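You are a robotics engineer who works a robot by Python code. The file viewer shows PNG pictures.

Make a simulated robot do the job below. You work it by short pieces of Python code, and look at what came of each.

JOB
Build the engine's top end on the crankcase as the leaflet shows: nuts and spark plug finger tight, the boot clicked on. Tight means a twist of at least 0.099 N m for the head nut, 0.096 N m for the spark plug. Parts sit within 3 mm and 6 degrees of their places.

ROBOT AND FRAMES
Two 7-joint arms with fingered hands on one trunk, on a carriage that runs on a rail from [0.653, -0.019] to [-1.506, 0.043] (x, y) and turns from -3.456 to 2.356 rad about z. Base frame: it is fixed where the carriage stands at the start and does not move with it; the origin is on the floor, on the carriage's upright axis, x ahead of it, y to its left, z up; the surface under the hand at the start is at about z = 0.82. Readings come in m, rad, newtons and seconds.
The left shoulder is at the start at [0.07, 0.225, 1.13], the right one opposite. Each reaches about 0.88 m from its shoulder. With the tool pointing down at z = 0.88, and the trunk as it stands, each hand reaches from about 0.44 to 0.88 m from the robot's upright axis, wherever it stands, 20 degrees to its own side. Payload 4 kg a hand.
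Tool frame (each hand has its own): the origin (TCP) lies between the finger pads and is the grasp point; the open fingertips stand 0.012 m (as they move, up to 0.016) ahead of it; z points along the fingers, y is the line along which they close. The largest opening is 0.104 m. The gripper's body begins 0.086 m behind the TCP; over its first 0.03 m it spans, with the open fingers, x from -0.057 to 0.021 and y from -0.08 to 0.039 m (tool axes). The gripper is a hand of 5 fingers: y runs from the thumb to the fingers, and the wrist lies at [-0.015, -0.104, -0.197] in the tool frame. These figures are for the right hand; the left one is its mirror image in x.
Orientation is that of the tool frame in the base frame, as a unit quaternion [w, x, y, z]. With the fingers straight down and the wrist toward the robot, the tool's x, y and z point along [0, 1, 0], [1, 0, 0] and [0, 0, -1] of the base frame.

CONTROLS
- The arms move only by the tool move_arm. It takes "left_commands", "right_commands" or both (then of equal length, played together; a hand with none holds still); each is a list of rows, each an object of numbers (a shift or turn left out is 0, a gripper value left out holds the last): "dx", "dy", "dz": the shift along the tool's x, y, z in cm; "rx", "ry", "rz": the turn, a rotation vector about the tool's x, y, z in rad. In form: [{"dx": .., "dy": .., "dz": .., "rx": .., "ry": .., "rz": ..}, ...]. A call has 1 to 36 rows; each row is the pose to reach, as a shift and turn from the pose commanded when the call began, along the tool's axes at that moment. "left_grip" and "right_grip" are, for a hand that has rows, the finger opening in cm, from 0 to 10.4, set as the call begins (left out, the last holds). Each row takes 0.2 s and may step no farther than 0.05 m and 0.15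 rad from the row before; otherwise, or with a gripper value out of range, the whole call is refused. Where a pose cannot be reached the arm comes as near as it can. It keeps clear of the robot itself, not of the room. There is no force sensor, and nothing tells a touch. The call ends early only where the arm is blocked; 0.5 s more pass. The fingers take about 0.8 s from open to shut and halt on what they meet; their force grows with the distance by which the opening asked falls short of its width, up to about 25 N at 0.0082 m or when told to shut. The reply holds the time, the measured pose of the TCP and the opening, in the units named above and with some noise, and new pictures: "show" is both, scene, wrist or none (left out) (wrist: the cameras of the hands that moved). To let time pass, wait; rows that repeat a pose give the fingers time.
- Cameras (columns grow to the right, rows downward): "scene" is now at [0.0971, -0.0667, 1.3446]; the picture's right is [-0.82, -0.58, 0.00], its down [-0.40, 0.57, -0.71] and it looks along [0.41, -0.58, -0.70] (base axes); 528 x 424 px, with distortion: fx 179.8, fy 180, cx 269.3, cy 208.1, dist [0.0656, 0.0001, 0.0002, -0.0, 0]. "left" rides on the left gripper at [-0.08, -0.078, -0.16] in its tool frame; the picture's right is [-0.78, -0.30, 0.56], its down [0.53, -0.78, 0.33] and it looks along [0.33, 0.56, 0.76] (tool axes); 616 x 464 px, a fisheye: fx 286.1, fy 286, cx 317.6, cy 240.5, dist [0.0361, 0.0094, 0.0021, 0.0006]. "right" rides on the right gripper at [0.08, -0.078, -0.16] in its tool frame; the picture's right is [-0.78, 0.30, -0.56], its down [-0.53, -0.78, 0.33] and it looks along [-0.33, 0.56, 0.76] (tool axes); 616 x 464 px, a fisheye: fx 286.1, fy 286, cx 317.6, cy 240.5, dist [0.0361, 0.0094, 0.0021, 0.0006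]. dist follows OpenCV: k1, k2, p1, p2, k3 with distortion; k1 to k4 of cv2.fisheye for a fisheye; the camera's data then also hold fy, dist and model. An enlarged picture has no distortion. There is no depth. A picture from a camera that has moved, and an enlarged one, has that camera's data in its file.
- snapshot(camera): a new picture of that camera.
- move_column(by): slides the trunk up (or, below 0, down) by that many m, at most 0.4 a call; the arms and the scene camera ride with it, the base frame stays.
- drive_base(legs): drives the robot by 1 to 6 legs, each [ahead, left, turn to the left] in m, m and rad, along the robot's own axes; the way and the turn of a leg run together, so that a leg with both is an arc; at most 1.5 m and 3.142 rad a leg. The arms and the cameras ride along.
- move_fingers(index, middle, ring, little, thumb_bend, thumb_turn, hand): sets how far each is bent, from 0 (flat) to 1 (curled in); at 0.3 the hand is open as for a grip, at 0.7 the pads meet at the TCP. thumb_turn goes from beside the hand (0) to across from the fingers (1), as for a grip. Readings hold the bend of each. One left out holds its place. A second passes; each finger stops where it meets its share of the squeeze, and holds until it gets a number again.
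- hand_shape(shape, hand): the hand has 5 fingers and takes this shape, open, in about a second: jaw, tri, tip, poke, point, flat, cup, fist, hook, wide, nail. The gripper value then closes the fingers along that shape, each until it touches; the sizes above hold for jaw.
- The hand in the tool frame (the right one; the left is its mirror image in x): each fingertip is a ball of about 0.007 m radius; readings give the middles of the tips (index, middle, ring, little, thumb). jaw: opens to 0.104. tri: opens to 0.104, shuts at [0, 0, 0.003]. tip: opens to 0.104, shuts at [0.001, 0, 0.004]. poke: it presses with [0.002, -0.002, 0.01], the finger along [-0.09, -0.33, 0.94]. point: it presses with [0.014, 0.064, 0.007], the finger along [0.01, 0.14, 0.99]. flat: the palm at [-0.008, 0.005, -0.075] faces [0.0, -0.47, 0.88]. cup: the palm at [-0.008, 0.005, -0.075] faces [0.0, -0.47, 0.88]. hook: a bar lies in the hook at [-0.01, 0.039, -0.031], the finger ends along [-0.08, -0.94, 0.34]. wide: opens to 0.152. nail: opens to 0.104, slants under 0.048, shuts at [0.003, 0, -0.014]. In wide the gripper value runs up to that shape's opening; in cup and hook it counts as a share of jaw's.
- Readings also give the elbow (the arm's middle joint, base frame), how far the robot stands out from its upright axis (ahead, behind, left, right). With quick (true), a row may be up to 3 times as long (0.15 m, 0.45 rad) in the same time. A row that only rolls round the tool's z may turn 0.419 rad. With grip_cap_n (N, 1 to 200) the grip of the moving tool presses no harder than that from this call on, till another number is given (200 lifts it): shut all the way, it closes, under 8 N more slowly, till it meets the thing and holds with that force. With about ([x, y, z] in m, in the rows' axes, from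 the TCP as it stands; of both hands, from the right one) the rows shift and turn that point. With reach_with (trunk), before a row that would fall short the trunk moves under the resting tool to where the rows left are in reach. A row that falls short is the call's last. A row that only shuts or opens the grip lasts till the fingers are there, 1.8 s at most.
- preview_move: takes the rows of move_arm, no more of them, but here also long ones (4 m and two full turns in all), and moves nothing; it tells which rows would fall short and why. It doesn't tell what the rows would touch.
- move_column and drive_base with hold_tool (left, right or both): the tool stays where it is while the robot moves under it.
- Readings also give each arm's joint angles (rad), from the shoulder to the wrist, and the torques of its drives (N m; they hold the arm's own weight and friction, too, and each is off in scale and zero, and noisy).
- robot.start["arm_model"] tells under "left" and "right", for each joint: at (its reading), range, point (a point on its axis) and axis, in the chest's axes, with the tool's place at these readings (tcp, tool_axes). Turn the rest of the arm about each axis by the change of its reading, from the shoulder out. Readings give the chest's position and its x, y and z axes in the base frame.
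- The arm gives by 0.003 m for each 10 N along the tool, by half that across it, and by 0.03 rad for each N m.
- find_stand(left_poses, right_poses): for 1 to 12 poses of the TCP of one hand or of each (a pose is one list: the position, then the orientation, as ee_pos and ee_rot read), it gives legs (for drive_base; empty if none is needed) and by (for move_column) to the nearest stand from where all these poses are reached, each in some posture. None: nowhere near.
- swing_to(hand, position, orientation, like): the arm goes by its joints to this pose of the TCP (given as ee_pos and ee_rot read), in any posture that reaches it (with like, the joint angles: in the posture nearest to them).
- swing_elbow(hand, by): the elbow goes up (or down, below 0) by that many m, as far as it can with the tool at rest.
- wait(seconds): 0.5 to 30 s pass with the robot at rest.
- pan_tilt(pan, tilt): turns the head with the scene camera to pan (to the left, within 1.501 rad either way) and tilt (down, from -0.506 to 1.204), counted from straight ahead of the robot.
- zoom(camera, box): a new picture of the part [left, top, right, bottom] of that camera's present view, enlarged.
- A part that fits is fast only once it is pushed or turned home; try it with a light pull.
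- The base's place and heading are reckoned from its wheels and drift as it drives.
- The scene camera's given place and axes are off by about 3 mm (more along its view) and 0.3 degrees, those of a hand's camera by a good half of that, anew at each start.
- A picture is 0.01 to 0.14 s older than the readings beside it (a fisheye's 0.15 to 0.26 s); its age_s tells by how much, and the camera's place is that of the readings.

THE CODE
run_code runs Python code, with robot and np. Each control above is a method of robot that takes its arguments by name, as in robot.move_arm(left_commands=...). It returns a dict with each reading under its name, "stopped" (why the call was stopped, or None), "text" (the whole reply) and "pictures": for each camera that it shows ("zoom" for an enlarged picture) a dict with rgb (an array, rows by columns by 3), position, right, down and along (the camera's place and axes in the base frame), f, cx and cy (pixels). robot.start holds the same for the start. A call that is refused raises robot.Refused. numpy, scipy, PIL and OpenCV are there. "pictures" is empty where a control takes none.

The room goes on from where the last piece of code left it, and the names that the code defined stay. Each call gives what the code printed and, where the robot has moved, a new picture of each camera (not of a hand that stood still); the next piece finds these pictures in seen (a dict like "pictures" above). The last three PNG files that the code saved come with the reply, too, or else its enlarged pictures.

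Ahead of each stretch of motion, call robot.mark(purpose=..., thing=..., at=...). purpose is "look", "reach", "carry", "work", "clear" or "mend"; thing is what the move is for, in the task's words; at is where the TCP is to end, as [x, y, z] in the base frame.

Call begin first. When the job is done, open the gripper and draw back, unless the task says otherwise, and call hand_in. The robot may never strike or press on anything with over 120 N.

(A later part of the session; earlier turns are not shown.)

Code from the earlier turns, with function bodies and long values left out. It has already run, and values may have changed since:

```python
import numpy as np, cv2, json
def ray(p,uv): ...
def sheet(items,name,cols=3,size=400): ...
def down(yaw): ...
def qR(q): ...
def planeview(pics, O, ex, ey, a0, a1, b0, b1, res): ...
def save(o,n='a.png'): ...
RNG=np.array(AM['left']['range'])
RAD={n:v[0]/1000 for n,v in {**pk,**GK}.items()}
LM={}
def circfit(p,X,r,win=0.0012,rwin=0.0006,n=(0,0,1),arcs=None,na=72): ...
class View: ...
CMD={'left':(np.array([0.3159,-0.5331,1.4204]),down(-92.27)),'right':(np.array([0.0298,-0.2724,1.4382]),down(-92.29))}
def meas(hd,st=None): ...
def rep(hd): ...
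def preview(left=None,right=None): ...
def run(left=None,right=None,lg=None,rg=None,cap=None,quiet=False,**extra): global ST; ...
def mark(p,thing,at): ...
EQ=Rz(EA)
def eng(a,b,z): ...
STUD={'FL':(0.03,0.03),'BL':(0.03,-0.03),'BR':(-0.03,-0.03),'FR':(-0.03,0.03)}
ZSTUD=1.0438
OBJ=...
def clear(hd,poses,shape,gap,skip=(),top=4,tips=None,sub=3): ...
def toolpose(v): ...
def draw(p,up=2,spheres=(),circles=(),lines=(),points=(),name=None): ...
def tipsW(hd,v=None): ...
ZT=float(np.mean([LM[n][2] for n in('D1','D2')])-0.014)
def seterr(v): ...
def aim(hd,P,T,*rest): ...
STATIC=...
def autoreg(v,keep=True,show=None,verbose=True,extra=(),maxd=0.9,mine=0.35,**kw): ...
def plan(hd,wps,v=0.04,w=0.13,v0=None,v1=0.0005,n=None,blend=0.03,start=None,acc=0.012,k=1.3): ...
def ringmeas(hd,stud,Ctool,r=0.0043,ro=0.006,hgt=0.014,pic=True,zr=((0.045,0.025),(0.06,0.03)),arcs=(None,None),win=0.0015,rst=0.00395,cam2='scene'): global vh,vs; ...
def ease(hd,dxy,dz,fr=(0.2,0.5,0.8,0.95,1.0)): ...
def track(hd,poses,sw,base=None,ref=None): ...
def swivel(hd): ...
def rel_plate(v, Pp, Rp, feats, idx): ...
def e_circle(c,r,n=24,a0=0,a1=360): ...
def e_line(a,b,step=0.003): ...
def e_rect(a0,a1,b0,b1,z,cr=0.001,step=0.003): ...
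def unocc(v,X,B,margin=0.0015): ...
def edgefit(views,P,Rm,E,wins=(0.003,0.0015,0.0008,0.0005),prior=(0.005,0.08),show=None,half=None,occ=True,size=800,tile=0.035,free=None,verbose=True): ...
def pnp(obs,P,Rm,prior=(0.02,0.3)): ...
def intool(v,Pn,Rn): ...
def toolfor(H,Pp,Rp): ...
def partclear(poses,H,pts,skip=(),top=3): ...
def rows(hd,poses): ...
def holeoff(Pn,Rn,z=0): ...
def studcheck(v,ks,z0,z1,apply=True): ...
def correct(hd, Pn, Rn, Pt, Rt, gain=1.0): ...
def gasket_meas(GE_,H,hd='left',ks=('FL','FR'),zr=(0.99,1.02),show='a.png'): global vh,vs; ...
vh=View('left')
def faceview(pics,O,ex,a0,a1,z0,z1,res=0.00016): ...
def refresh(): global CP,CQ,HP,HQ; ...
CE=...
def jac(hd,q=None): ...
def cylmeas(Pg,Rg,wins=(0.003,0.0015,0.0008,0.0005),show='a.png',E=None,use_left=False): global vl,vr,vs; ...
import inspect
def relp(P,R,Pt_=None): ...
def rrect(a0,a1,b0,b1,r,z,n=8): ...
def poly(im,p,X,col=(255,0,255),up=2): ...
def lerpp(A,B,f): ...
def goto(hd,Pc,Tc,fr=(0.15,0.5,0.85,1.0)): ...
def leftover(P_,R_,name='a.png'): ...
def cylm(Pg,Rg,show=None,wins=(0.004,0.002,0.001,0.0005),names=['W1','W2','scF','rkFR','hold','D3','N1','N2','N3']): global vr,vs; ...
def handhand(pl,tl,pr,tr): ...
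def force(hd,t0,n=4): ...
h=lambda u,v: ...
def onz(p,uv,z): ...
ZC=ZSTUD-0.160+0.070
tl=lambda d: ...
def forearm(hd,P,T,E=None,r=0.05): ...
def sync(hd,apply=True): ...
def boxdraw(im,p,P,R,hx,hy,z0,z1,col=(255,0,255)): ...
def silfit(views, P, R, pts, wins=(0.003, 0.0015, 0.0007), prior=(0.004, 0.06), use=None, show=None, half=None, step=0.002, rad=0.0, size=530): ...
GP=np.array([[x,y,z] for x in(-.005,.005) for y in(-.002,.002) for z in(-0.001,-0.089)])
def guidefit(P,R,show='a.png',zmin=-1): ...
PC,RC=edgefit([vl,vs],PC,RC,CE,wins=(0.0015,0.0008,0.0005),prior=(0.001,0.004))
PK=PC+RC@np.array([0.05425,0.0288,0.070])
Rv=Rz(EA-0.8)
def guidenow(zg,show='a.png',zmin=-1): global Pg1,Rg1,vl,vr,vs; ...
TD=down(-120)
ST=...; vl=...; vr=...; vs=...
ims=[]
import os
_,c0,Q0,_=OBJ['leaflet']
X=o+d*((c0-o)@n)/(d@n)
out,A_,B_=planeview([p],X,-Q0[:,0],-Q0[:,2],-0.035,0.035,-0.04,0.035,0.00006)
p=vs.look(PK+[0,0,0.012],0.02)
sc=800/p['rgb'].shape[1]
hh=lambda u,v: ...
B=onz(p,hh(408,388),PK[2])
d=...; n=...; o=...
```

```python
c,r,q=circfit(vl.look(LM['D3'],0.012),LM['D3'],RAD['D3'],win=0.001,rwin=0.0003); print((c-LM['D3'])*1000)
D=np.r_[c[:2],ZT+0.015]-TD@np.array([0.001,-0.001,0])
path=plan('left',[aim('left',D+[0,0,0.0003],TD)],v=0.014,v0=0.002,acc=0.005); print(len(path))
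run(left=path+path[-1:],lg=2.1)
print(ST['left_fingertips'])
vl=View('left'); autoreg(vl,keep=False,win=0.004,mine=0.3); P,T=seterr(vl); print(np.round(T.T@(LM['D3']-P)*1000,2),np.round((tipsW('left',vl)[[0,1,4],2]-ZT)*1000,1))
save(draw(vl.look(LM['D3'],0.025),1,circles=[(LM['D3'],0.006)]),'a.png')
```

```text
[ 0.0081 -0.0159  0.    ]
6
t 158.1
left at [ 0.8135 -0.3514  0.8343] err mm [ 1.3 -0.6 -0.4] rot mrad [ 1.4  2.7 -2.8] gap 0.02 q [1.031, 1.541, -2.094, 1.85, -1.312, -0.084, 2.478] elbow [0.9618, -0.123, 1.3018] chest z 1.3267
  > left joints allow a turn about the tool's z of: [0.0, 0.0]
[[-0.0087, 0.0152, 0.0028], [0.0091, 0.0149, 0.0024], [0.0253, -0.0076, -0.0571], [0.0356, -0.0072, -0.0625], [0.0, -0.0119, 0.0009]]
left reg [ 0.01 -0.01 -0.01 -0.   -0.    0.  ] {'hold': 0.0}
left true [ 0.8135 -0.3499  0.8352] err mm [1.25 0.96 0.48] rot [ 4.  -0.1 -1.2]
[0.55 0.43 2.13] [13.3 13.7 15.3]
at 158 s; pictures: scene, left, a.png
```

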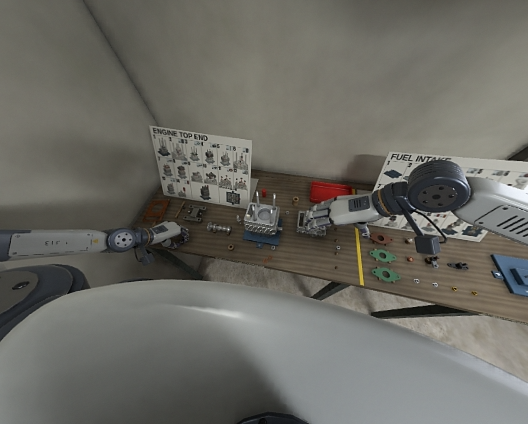

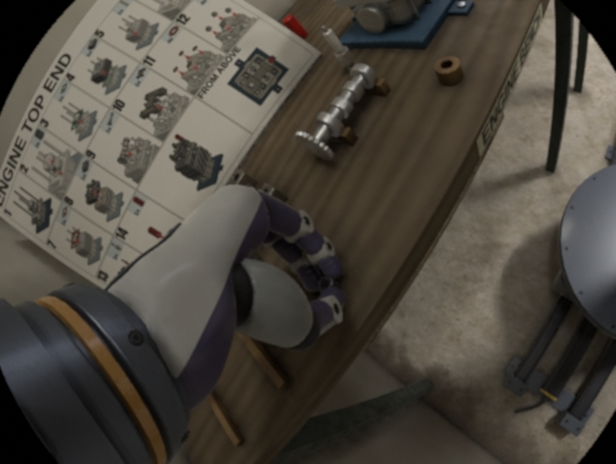

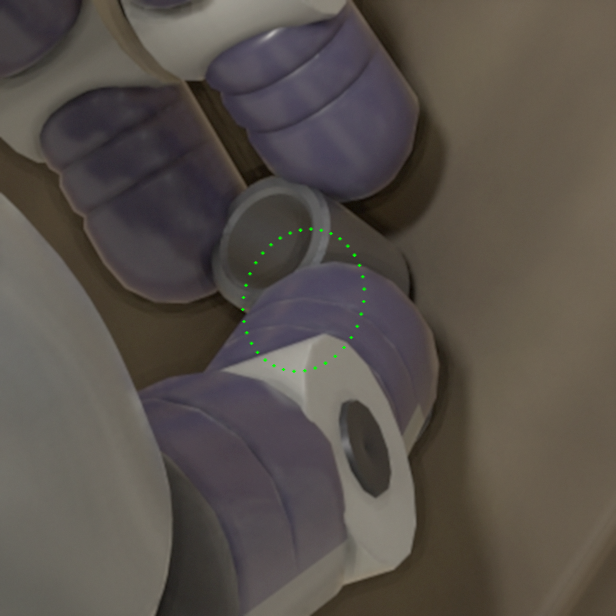

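```python
P,T=CMD['left']
run(left=[(P+T@np.array([0,0.0012,0.001]),T)]*2)
run(left=[CMD['left']],lg=0,cap=5)
print(ST['left_fingertips'])
vl=View('left'); P,T=toolpose(vl)
C0=P+T@np.array([0.001,0.001,0.0]); p=vl.look(C0,0.02); c,r,q=circfit(p,C0,0.0043,win=0.003,rwin=0.0003); print(np.round(T.T@(c-P)*1000,2),r)
save(draw(p,1,circles=[(c,0.0043),(c,0.006),(c-[0,0,0.014],0.006)]),'a.png')
```

```text
t 158.7
left at [ 0.8126 -0.3515  0.833 ] err mm [ 1.   0.4 -0.7] rot mrad [ 3.4  2.2 -2.8] gap 0.0212 q [1.031, 1.536, -2.094, 1.847, -1.312, -0.084, 2.482] elbow [0.9585, -0.1219, 1.3003] chest z 1.3267
  > left joints allow a turn about the tool's z of: [0.0, 0.0]
t 160.3
left at [ 0.8126 -0.3514  0.8331] err mm [ 1.   0.5 -0.6] rot mrad [ 3.4  2.2 -2.8] gap 0.0028 q [1.031, 1.538, -2.094, 1.847, -1.312, -0.084, 2.482] elbow [0.9585, -0.1219, 1.3003] chest z 1.3267
  > left joints allow a turn about the tool's z of: [0.0, 0.0]
[[-0.0092, 0.0056, 0.0045], [0.0089, 0.0086, 0.0036], [0.0254, -0.007, -0.061], [0.0355, -0.0073, -0.0667], [0.0003, -0.0115, 0.0031]]
[ 1.37  1.72 -0.  ] 0.004178150149320565
at 160 s; pictures: scene, left, a.png
```

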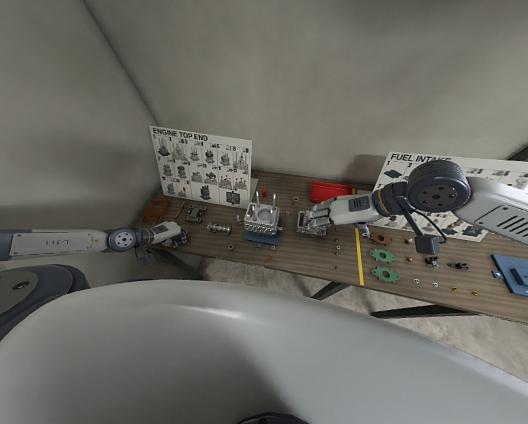

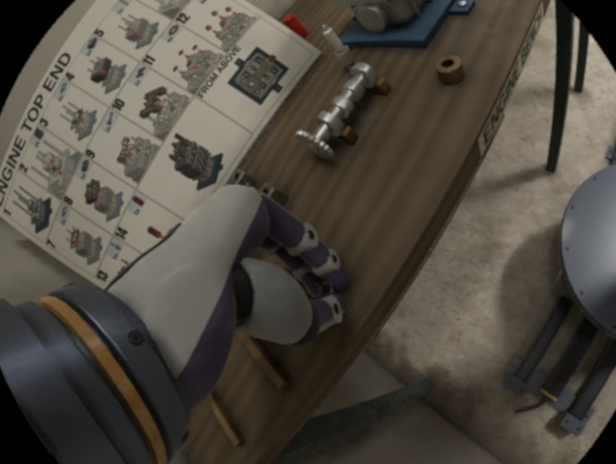

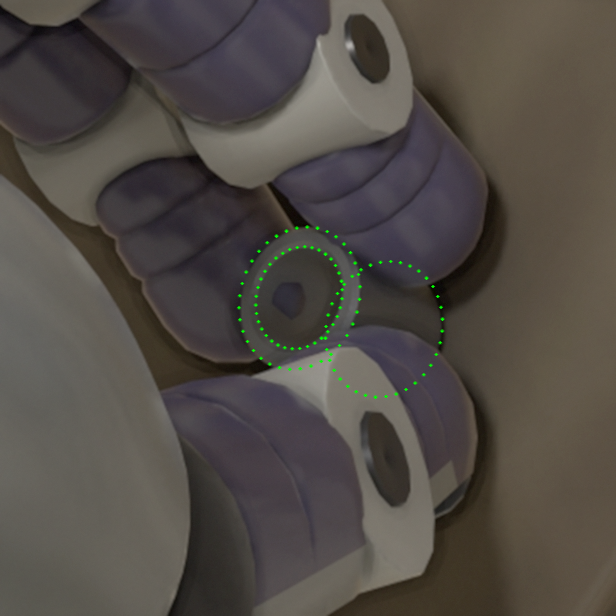

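```python
print(RNG)
STATIC.remove('D3'); OBJ.pop('D3',None)
CT=np.array([0.001,0.0005,-0.001])
def tostud(k,yaw,ct,hov=0.021,via=None):
    P,T=CMD['left']; Tn=down(yaw); Pe=eng(*STUD[k],ZSTUD+hov)-Tn@ct-np.array([0,0.001,0.0005])
    mid=np.array([0.62,-0.43,1.10]) if via is None else via
    return plan('left',[(P+[0,0,0.06],T,0.04),(mid,lerpp((P,T),(Pe,Tn),0.8)[1],0.08),(Pe+[0.008,0.002,0.014],Tn,0.015),(Pe,Tn)],v=0.045,v0=0.003)
for yaw in (-185,-160,-135):
    path=tostud('BR',yaw,CT); print(yaw,len(path),clear('left',path[2:],'tri',0.005,top=3)); print(preview(left=path))
    for sw in (50,70,90,110):
        q,m,E=track('left',path,sw); print('  ',sw,None if q is None else np.round(q,2),m,None if E is None else np.round(E,2))
```

```text
[[-1.1519  2.9671]
 [-0.4014  2.5656]
 [-2.5656  2.5656]
 [ 0.0349  2.5133]
 [-2.8623  2.8623]
 [-2.0071  2.0071]
 [-3.002   3.002 ]]
-185 17 [(10.6, 'studBR', 'thumb'), (30.9, 'studBL', 'thumb'), (37.9, 'studFL', 'f0')]
every row is in reach
left fingertips at the last pose, as now bent (base frame): [[0.45, -0.483, 1.06], [0.447, -0.501, 1.06], [0.46, -0.518, 1.125], [0.459, -0.529, 1.131], [0.466, -0.493, 1.061]]
   50 [ 3.96  2.59 -3.89  1.82 -1.73  1.51  2.48] -1.32 [ 0.78 -0.32  1.13]
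   70 [ 4.22  2.43 -4.27  1.82 -1.52  1.23  2.5 ] -1.71 [ 0.82 -0.34  1.21]
   90 [ 4.58  2.38 -4.74  1.82 -1.3   0.95  2.44] -2.17 [ 0.83 -0.36  1.29]
   110 [-1.36  2.45  1.09  1.82 -0.98  0.69  2.28] -0.45 [ 0.82 -0.37  1.38]
-160 17 [(10.4, 'studBR', 'thumb'), (30.5, 'studBL', 'f1'), (39.5, 'studFL', 'f0')]
every row is in reach
left fingertips at the last pose, as now bent (base frame): [[0.446, -0.486, 1.06], [0.45, -0.504, 1.06], [0.47, -0.513, 1.125], [0.474, -0.524, 1.131], [0.465, -0.489, 1.061]]
   50 [ 3.88  2.55 -3.87  2.   -2.    1.42  2.95] -1.3 [ 0.79 -0.3   1.12]
   70 [ 4.17  2.38 -4.26  2.   -1.85  1.13  3.06] -1.69 [ 0.84 -0.32  1.2 ]
   90 [ 4.57  2.32 -4.74  2.   -1.71  0.84  3.14] -2.18 [ 0.85 -0.34  1.29]
   110 [-1.33  2.39  1.06  2.   -1.56  0.54  3.17] -0.45 [ 0.83 -0.35  1.38]
-135 17 [(10.3, 'studBR', 'thumb'), (29.6, 'studBL', 'f1'), (39.2, 'studFL', 'thumb')]
every row is in reach
left fingertips at the last pose, as now bent (base frame): [[0.444, -0.49, 1.06], [0.455, -0.504, 1.06], [0.477, -0.505, 1.125], [0.485, -0.513, 1.131], [0.462, -0.485, 1.061]]
   50 [ 3.85  2.56 -3.91  2.13 -2.32  1.47  3.46] -1.34 [ 0.79 -0.3   1.11]
   70 [ 4.16  2.38 -4.29  2.13 -2.21  1.22  3.66] -1.72 [ 0.83 -0.32  1.2 ]
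   90 [ 4.57  2.33 -4.77  2.13 -2.15  0.97  3.87] -2.2 [ 0.85 -0.35  1.29]
   110 [-1.32  2.41  1.05  2.13 -2.15  0.7   4.1 ] -1.09 [ 0.83 -0.36  1.38]
at 160 s; pictures: scene
```

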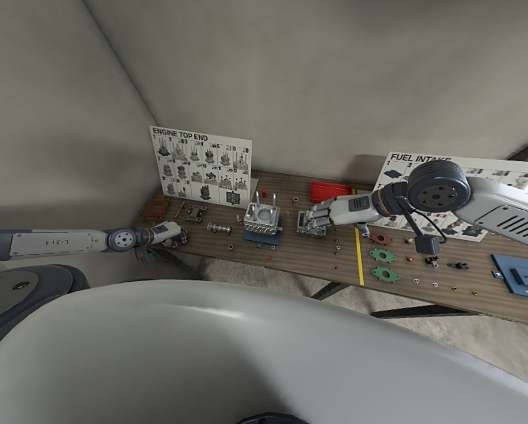

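```python
path=tostud('BR',-185,CT)
mark('carry','dowel',eng(*STUD['BR'],ZSTUD-0.037))
run(left=path+path[-1:])
print(ST['left_fingertips'])
off,ct=ringmeas('left','BR',CT)
```

```text
t 164.8
left at [ 0.4531 -0.4917  1.0642] err mm [-1.8  0.9  0.5] rot mrad [-2.6  5.8  1. ] gap 0.0028 q [-1.161, 2.56, 0.806, 1.82, -0.618, 0.543, 2.021] elbow [0.7846, -0.3711, 1.4303] chest z 1.3271
  > left joints allow a turn about the tool's z of: [0.0, -0.175]
[[-0.0086, 0.0045, 0.0039], [0.0089, 0.0086, 0.0036], [0.0247, -0.006, -0.0633], [0.0368, -0.0056, -0.0687], [0.0003, -0.0098, 0.0037]]
left true [ 0.454  -0.4917  1.0639] err mm [-0.91  0.95  0.18] rot [-0.4  3.2 -1.5]
stud-map [-0.17  0.22  0.  ] r 3.91 3.95 ring r 4.2 4.22 miss 0.02 in tool [ 1.48  0.91 -0.82] lat 0.22 1.29 OFFSET [-1.21 -0.72] top over stud 20.5
at 165 s; pictures: scene, left, c.png, a.png
```

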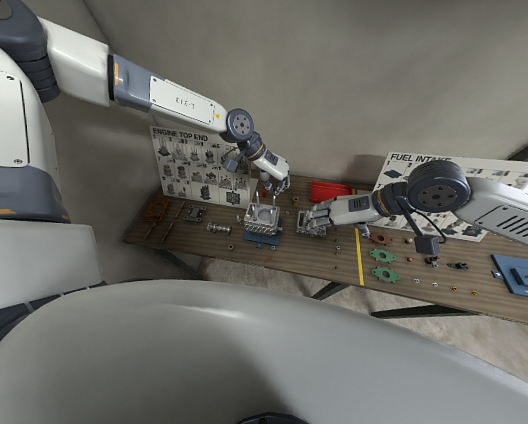

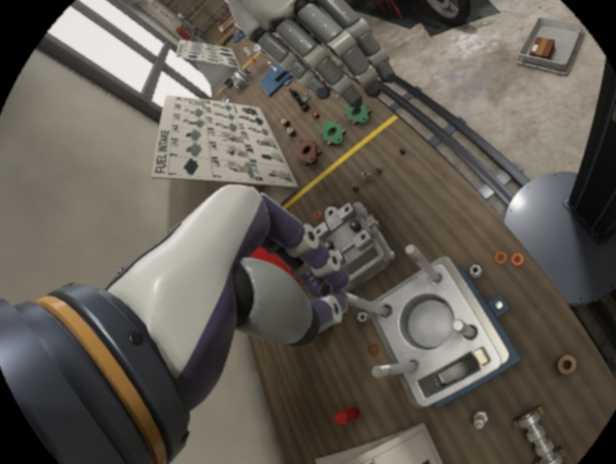

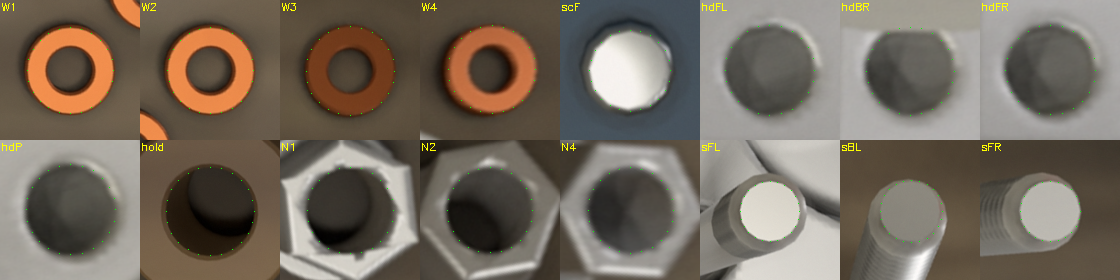

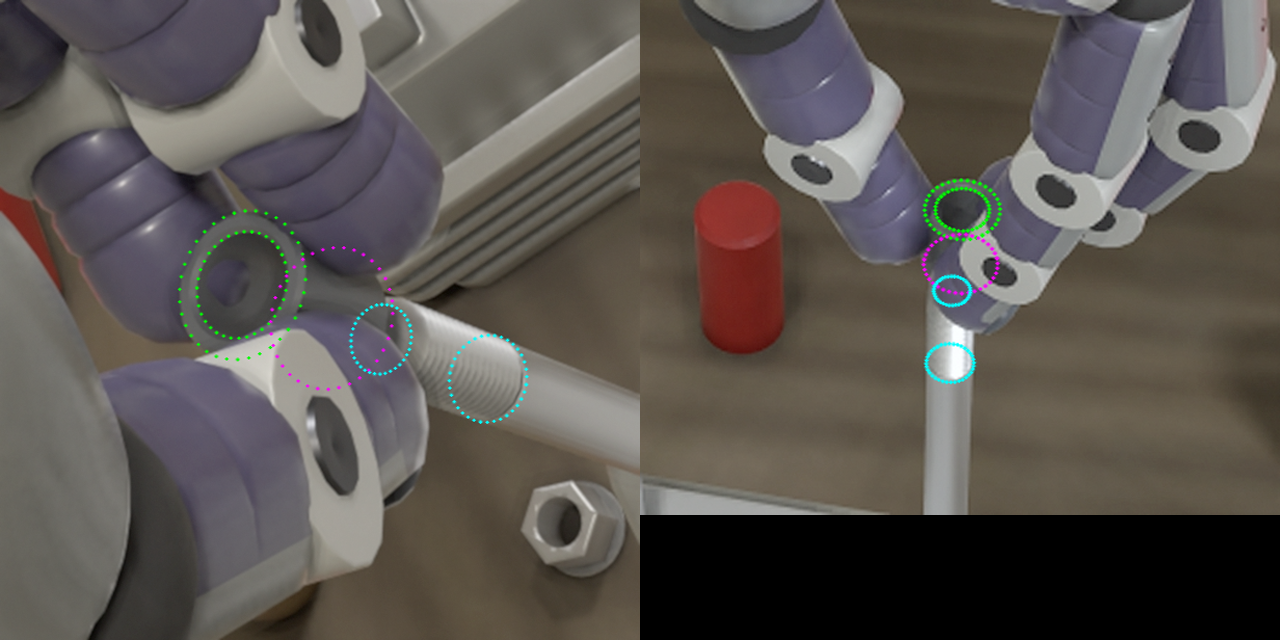

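```python
vl=vh; vr=View('right'); autoreg(vr,keep=False,win=0.004,verbose=False)
PC,RC=edgefit([vl,vs],PC,RC,CE,wins=(0.0015,0.0008,0.0005),prior=(0.001,0.004)); print(relp(PC,RC)); PK=PC+RC@np.array([0.05425,0.0288,0.070])
Pg1,Rg1=silfit([vl,vs,vr],PK+[0,0,0.022],Rv,GP,rad=0.001,use=lambda x,v:x[2]>-0.012,prior=((0.001,0.001,0.004),(0.01,0.01,0.005)),half=0.06,step=0.001,show='b.png')
print('top',np.round(RC.T@(Pg1-PK)*1000,2))
P,T=CMD['left']; print(preview(left=[(P+[0.001,0.0005,-z],T) for z in (0.005,0.02,0.04,0.058)]))
sheet([draw(vl.look(eng(*STUD[k],ZC),0.012),2) for k in ('FL','BR')],'a.png',2,600)
```

```text
edges [('left', 167, 0.133), ('scene', 159, 0.127)]
(array([  -1.21,   -0.29, -159.74]), array([-0.21,  0.32, -0.87]))
outline [('left', 35, 0.09), ('scene', 35, 0.09), ('right', 35, 0.29)]
top [-0.57 -0.6  21.97]
left hand would fall short: row 2, 3, 4 (row 2: joint 1, 2 at its end (1 is at the shoulder); short by 0.015 m and 0.0 rad; another posture of the arm reaches the last pose; with reach_with the robot looks for a place from which the rows are in reach)
left fingertips at the last pose, as now bent (base frame): [[0.452, -0.483, 1.002], [0.448, -0.5, 1.002], [0.46, -0.517, 1.07], [0.459, -0.529, 1.075], [0.466, -0.493, 1.003]]
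at 165 s; pictures: scene, b.png, a.png
```

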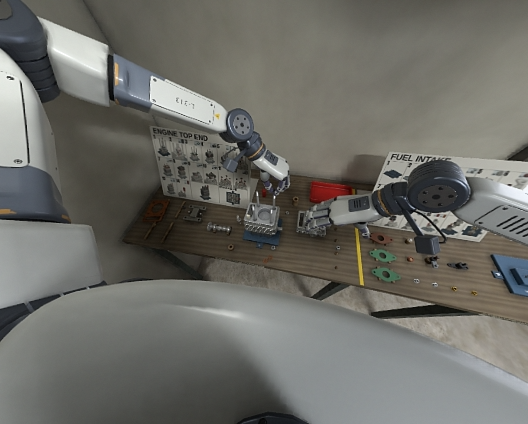

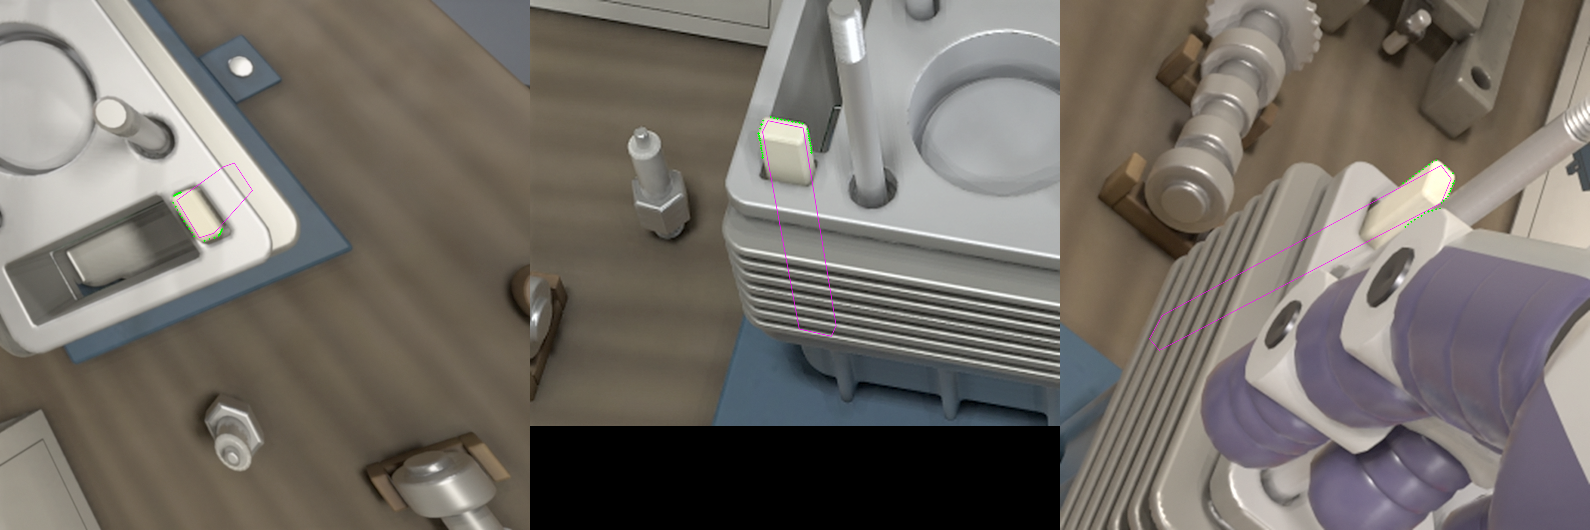

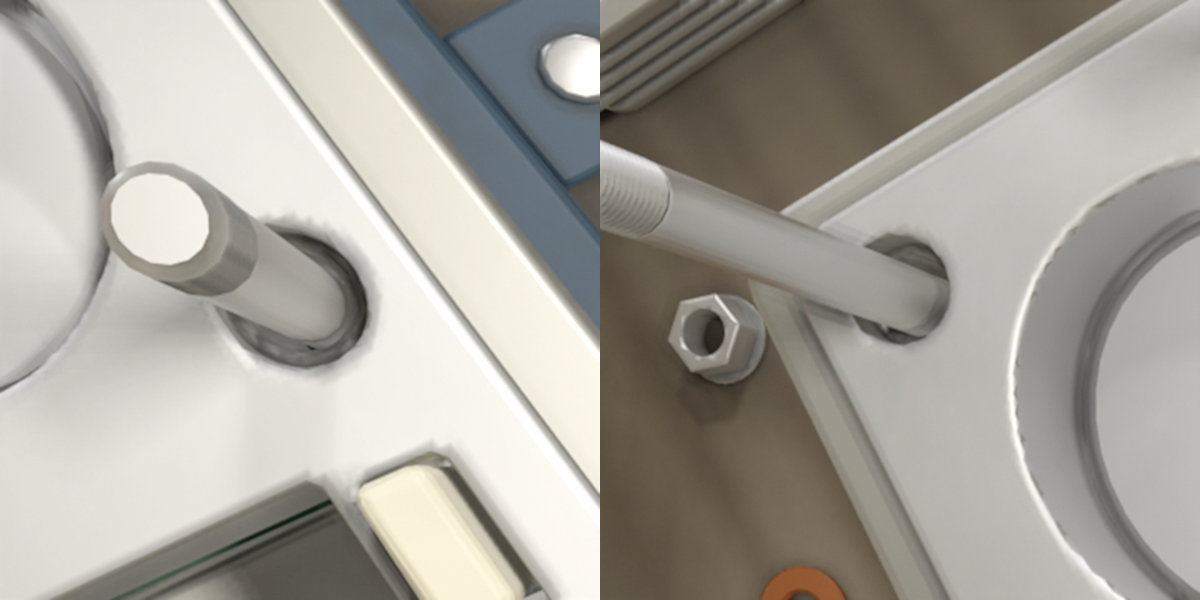

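```python
path=ease('left',(0.0009,0.0005),-0.003,fr=(0.3,0.8,1.0,1.0)); pv=preview(left=path); print(pv)
if 'every row is in reach' in pv:
    run(left=path); off,ct=ringmeas('left','BR',ct)
```

```text
every row is in reach
left fingertips at the last pose, as now bent (base frame): [[0.452, -0.483, 1.057], [0.448, -0.5, 1.057], [0.46, -0.517, 1.125], [0.459, -0.529, 1.13], [0.466, -0.493, 1.058]]
t 165.9
left at [ 0.4568 -0.4912  1.0612] err mm [1.  0.9 0.5] rot mrad [-2.6  5.8  1. ] gap 0.0028 q [-1.164, 2.555, 0.801, 1.826, -0.62, 0.538, 2.016] elbow [0.7872, -0.371, 1.4301] chest z 1.3271
  > left joints allow a turn about the tool's z of: [0.0, -0.175]
left true [ 0.4558 -0.4909  1.0614] err mm [-0.03  1.15  0.68] rot [-1.9  4.4 -1.7]
stud-map [-0.18  0.19  0.  ] r 3.91 3.97 ring r 4.23 4.21 miss 0.14 in tool [ 1.34  0.84 -0.78] lat -0.36 -0.77 OFFSET [0.75 0.16] top over stud 17.96
at 166 s; pictures: scene, left, c.png, a.png
```

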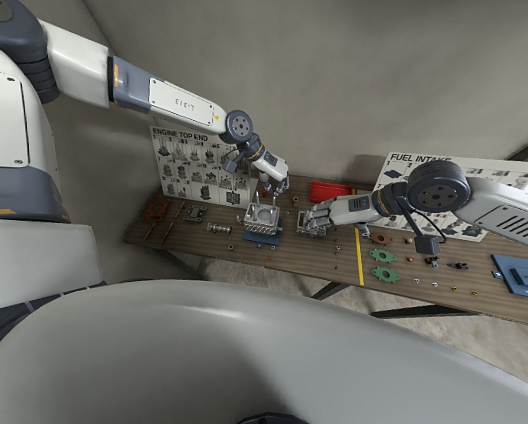

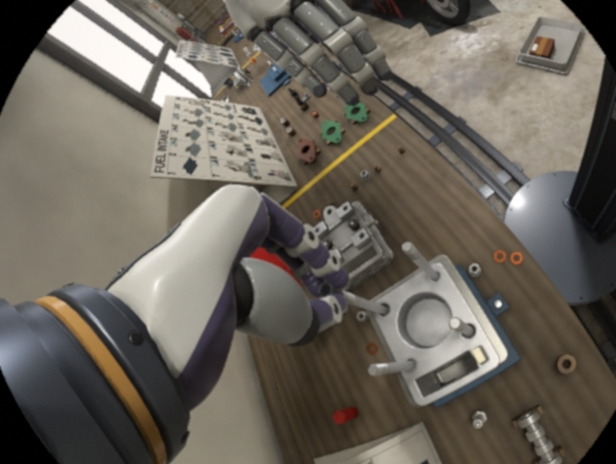

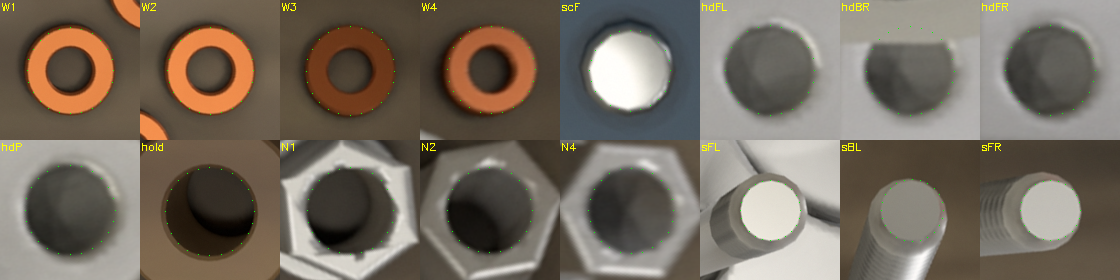

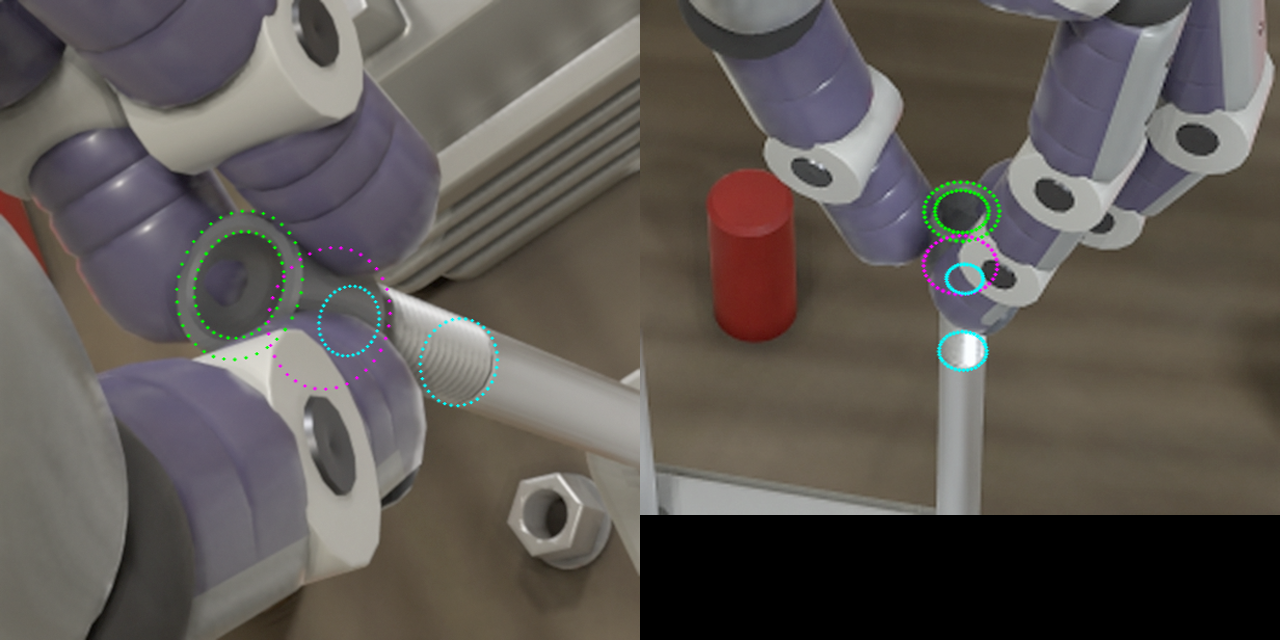

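```python
def column(by,**kw):
    global ST
    ST=robot.move_column(by=by,**kw)
    if not kw:
        for hd in CMD: CMD[hd]=(CMD[hd][0]+[0,0,by],CMD[hd][1])
    print('t',ST['t'],ST['stopped'],ST['chest position']); rep('left'); rep('right')
column(-0.009)
off,ct=ringmeas('left','BR',ct)
```

```text
t 166.8 None [0.3996, -0.0111, 1.3193]
left at [ 0.4557 -0.4915  1.0522] err mm [-0.1  0.6  0.5] rot mrad [-2.6  5.8  1. ] gap 0.0028 q [-1.164, 2.559, 0.796, 1.824, -0.611, 0.532, 2.009] elbow [0.7857, -0.3707, 1.422] chest z 1.3193
right at [ 0.2691 -0.3642  1.0687] err mm [-1.5  0.7  1.3] rot mrad [ 1.  -1.1 -0.3] gap 0.1351 q [1.19, 1.063, -1.339, 2.295, 1.632, -1.021, -0.452] elbow [-0.1183, -0.2311, 1.2563] chest z 1.3193
left true [ 0.4553 -0.4913  1.0516] err mm [-0.59  0.78 -0.11] rot [-1.5  4.6 -2. ]
stud-map [-0.2   0.17  0.  ] r 3.93 3.93 ring r 4.43 4.4 miss 0.03 in tool [ 0.36 -0.21 -2.91] lat -0.28 -1.36 OFFSET [1.28 0.69] top over stud 10.3
at 167 s; pictures: scene, right, left, c.png, a.png
```

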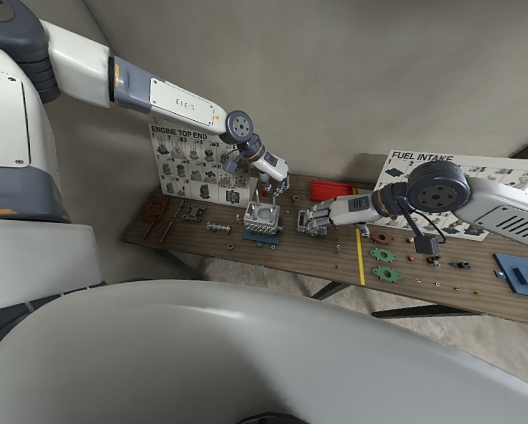

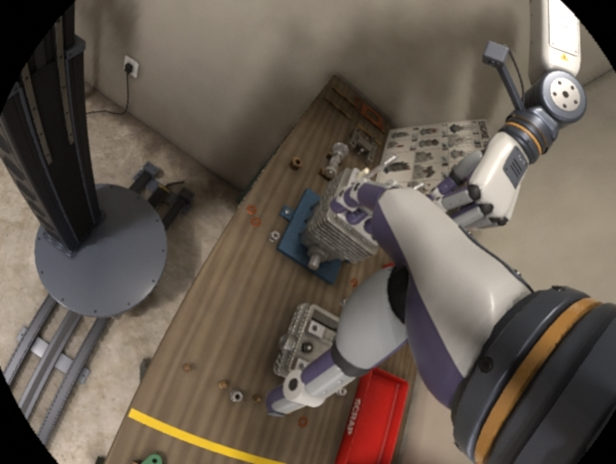

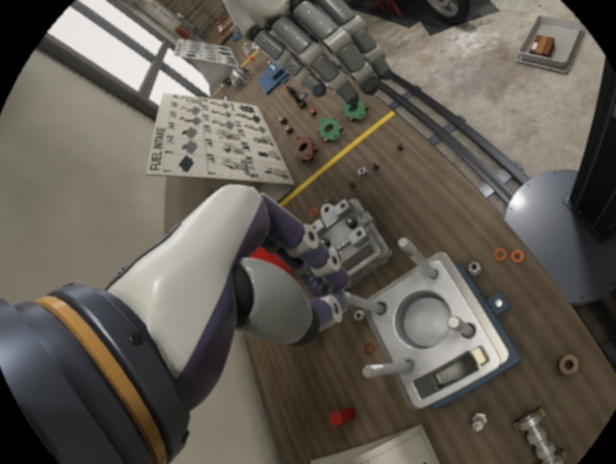

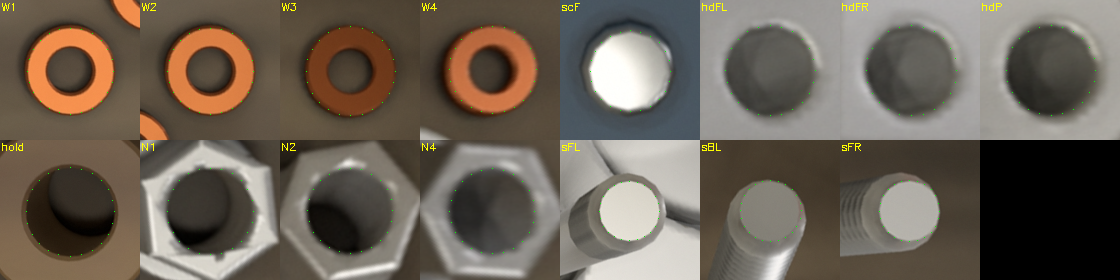

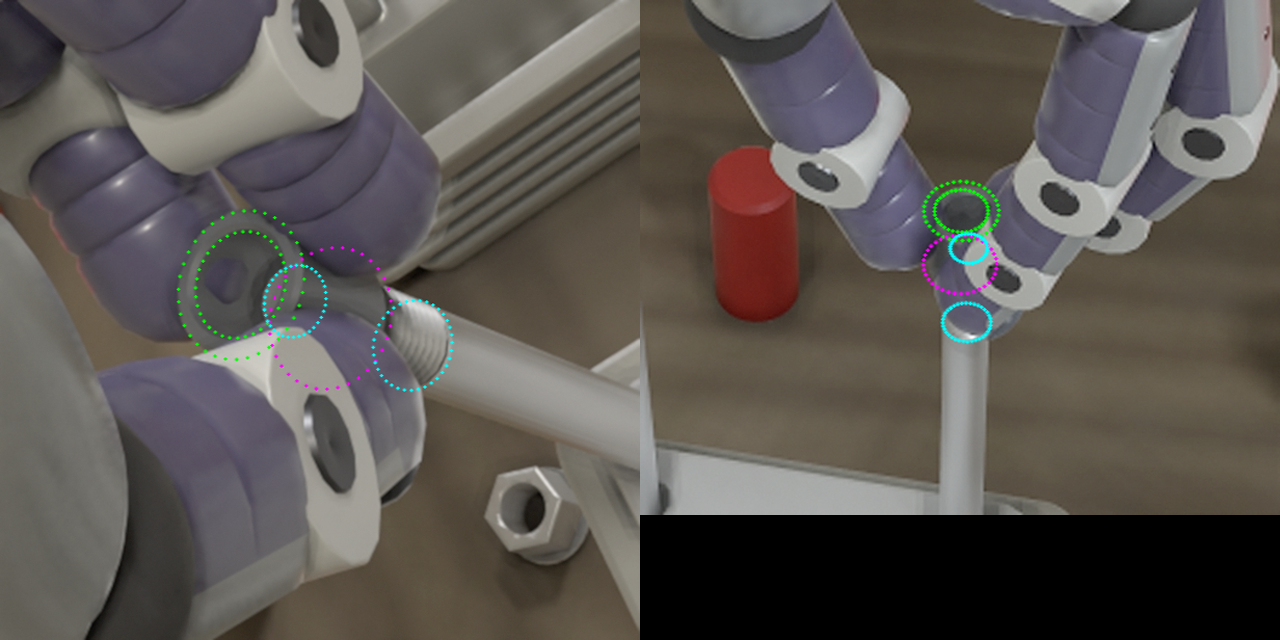

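```python
column(-0.035)
vl=View('left'); a=draw(vl.look(meas('left')[0],0.025),1)
if not ST['stopped']:
    mark('clear','dowel',CMD['left'][0]+[0,0,0.06])
    run(left=[CMD['left']],lg=2.6,cap=200)
    vl=View('left'); vs=View('scene')
    sheet([a]+[draw(v.look(eng(*STUD['BR'],ZC),0.02),1) for v in (vl,vs)],'a.png',3,530)
```

```text
t 167.9 None [0.4, -0.0114, 1.2836]
left at [ 0.4555 -0.491   1.0181] err mm [-0.3  1.1  1.4] rot mrad [-2.6  5.8  1. ] gap 0.0028 q [-1.164, 2.557, 0.801, 1.824, -0.618, 0.534, 2.016] elbow [0.7858, -0.3729, 1.3887] chest z 1.2836
right at [ 0.2694 -0.3615  1.0334] err mm [-1.2  3.4  1. ] rot mrad [ 1.  -1.1 -0.3] gap 0.1351 q [1.194, 1.063, -1.342, 2.295, 1.63, -1.019, -0.452] elbow [-0.1179, -0.2309, 1.223] chest z 1.2836
t 169.5
left at [ 0.4555 -0.4913  1.0177] err mm [-0.3  0.8  1. ] rot mrad [-2.6  5.8  1. ] gap 0.0261 q [-1.166, 2.557, 0.799, 1.826, -0.618, 0.534, 2.016] elbow [0.7881, -0.3704, 1.3834] chest z 1.2835
  > left joints allow a turn about the tool's z of: [0.0, -0.175]
at 169 s; pictures: scene, right, left, a.png
```

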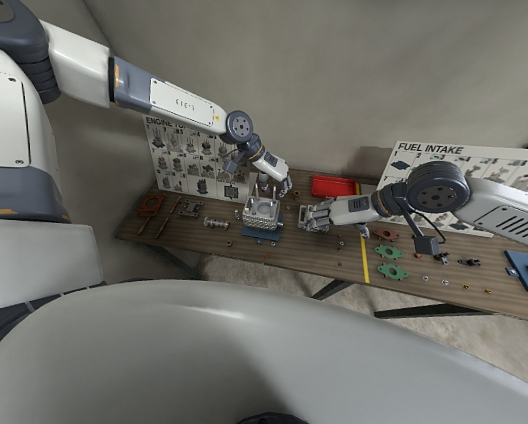

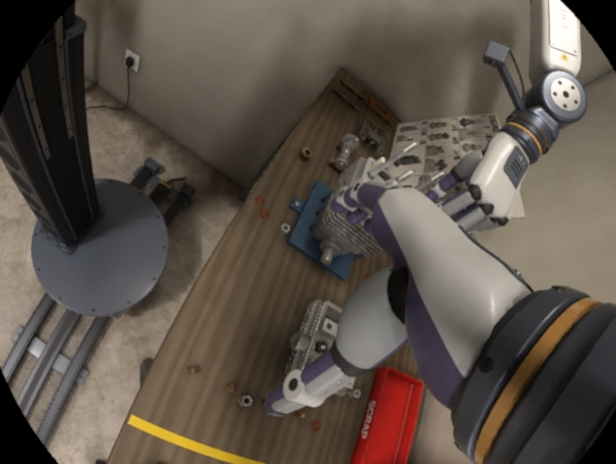

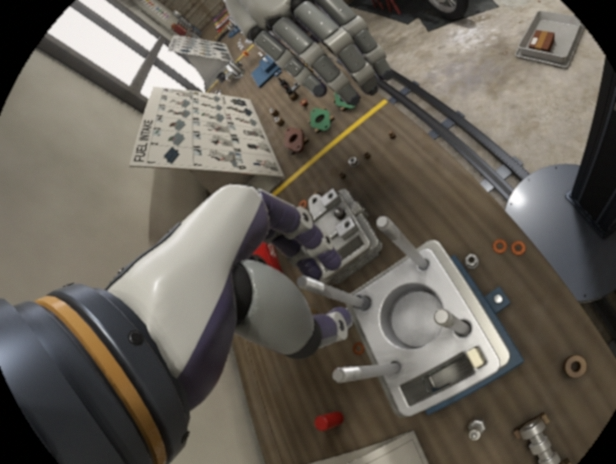

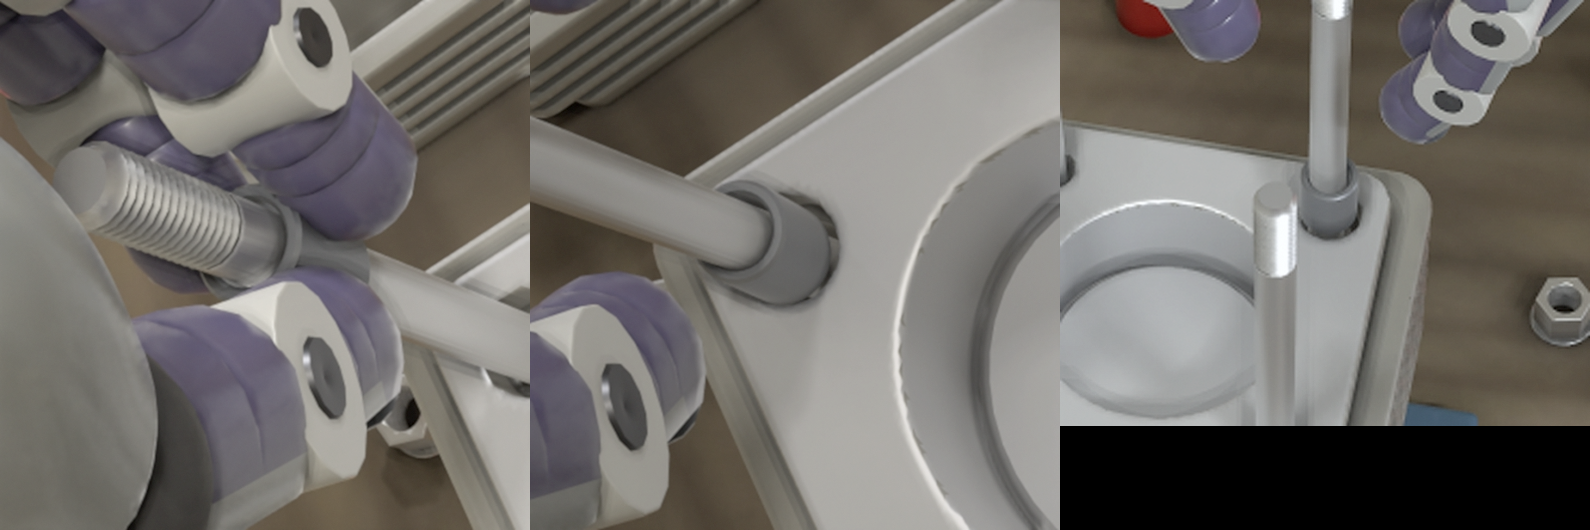

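```python
autoreg(vl,keep=False,win=0.004,mine=0.3); autoreg(vs,keep=False)
for v in (vl,vs): studcheck(v,['FL','BL','BR','FR'],0.972,1.0,apply=False)
ims=[]
for k,r_ in (('FL',0.0065),('BL',0.00465),('FR',0.00465),('BR',0.0065)):
    S=eng(*STUD[k],ZC)
    for v in (vl,vs):
        p=v.look(S,0.012); c,r,q=circfit(p,S+[-0.001,0,0],r_,win=0.0012,rwin=0.0002); print(k,v.cam,np.round(EQ.T@(c-S)*1000,2),round(r*1000,2))
        ims.append(draw(p,1,circles=[(c,r),(S,0.004,None,(255,0,255))]+([(S+[0,0,0.014],0.006,None,(0,255,255))] if k=='BR' else [])))
sheet(ims,'a.png',4,400)
PC,RC=edgefit([vl,vs],PC,RC,CE,wins=(0.0015,0.0008,0.0005),prior=(0.001,0.004),show='b.png'); print(relp(PC,RC))
```

```text
left reg [-0.28 -0.86 -1.78  1.01  0.26 -1.39] {'W1': 0.02, 'W2': 0.01, 'W3': 0.03, 'W4': 0.37, 'scF': 0.14, 'hdFL': 0.04, 'hdFR': 0.01, 'hdP': 0.01, 'hold': 0.07, 'N1': 0.03, 'N4': 0.01, 'sFL': 0.1, 'sBL': 0.08, 'sFR': 0.09}
scene reg [-0.17  0.1   0.09  0.05 -0.3   0.03] {'W1': 0.05, 'W2': 0.05, 'scF': 0.07, 'rkFR': 0.03, 'rkBR': 0.02, 'rkFL': 0.09, 'rkBL': 0.08, 'hold': 0.09, 'D4': 0.11, 'N1': 0.06, 'N2': 0.06, 'N4': 0.07}
left stud offsets {'FL': 0.02, 'BL': 0.24, 'BR': 0.3, 'FR': 0.2}
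scene stud offsets {'FL': -0.02, 'BL': 0.16, 'BR': 0.1, 'FR': -0.16}
FL left [-0.25 -0.56  0.  ] 6.54
FL scene [-0.18 -0.6   0.  ] 6.52
BL left [-1.12 -0.27  0.  ] 4.65
BL scene [-0.73 -0.59  0.  ] 4.88
FR left [-0.23  0.17  0.  ] 4.89
FR scene [-0.14  0.24  0.  ] 4.77
BR left [-1.05  0.2   0.  ] 6.68
BR scene [-0.79  0.37  0.  ] 6.59
edges [('left', 160, 0.116), ('scene', 157, 0.141)]
(array([  -0.94,   -0.31, -159.62]), array([-0.28,  0.03, -0.88]))
at 169 s; pictures: a.png, b.png
```

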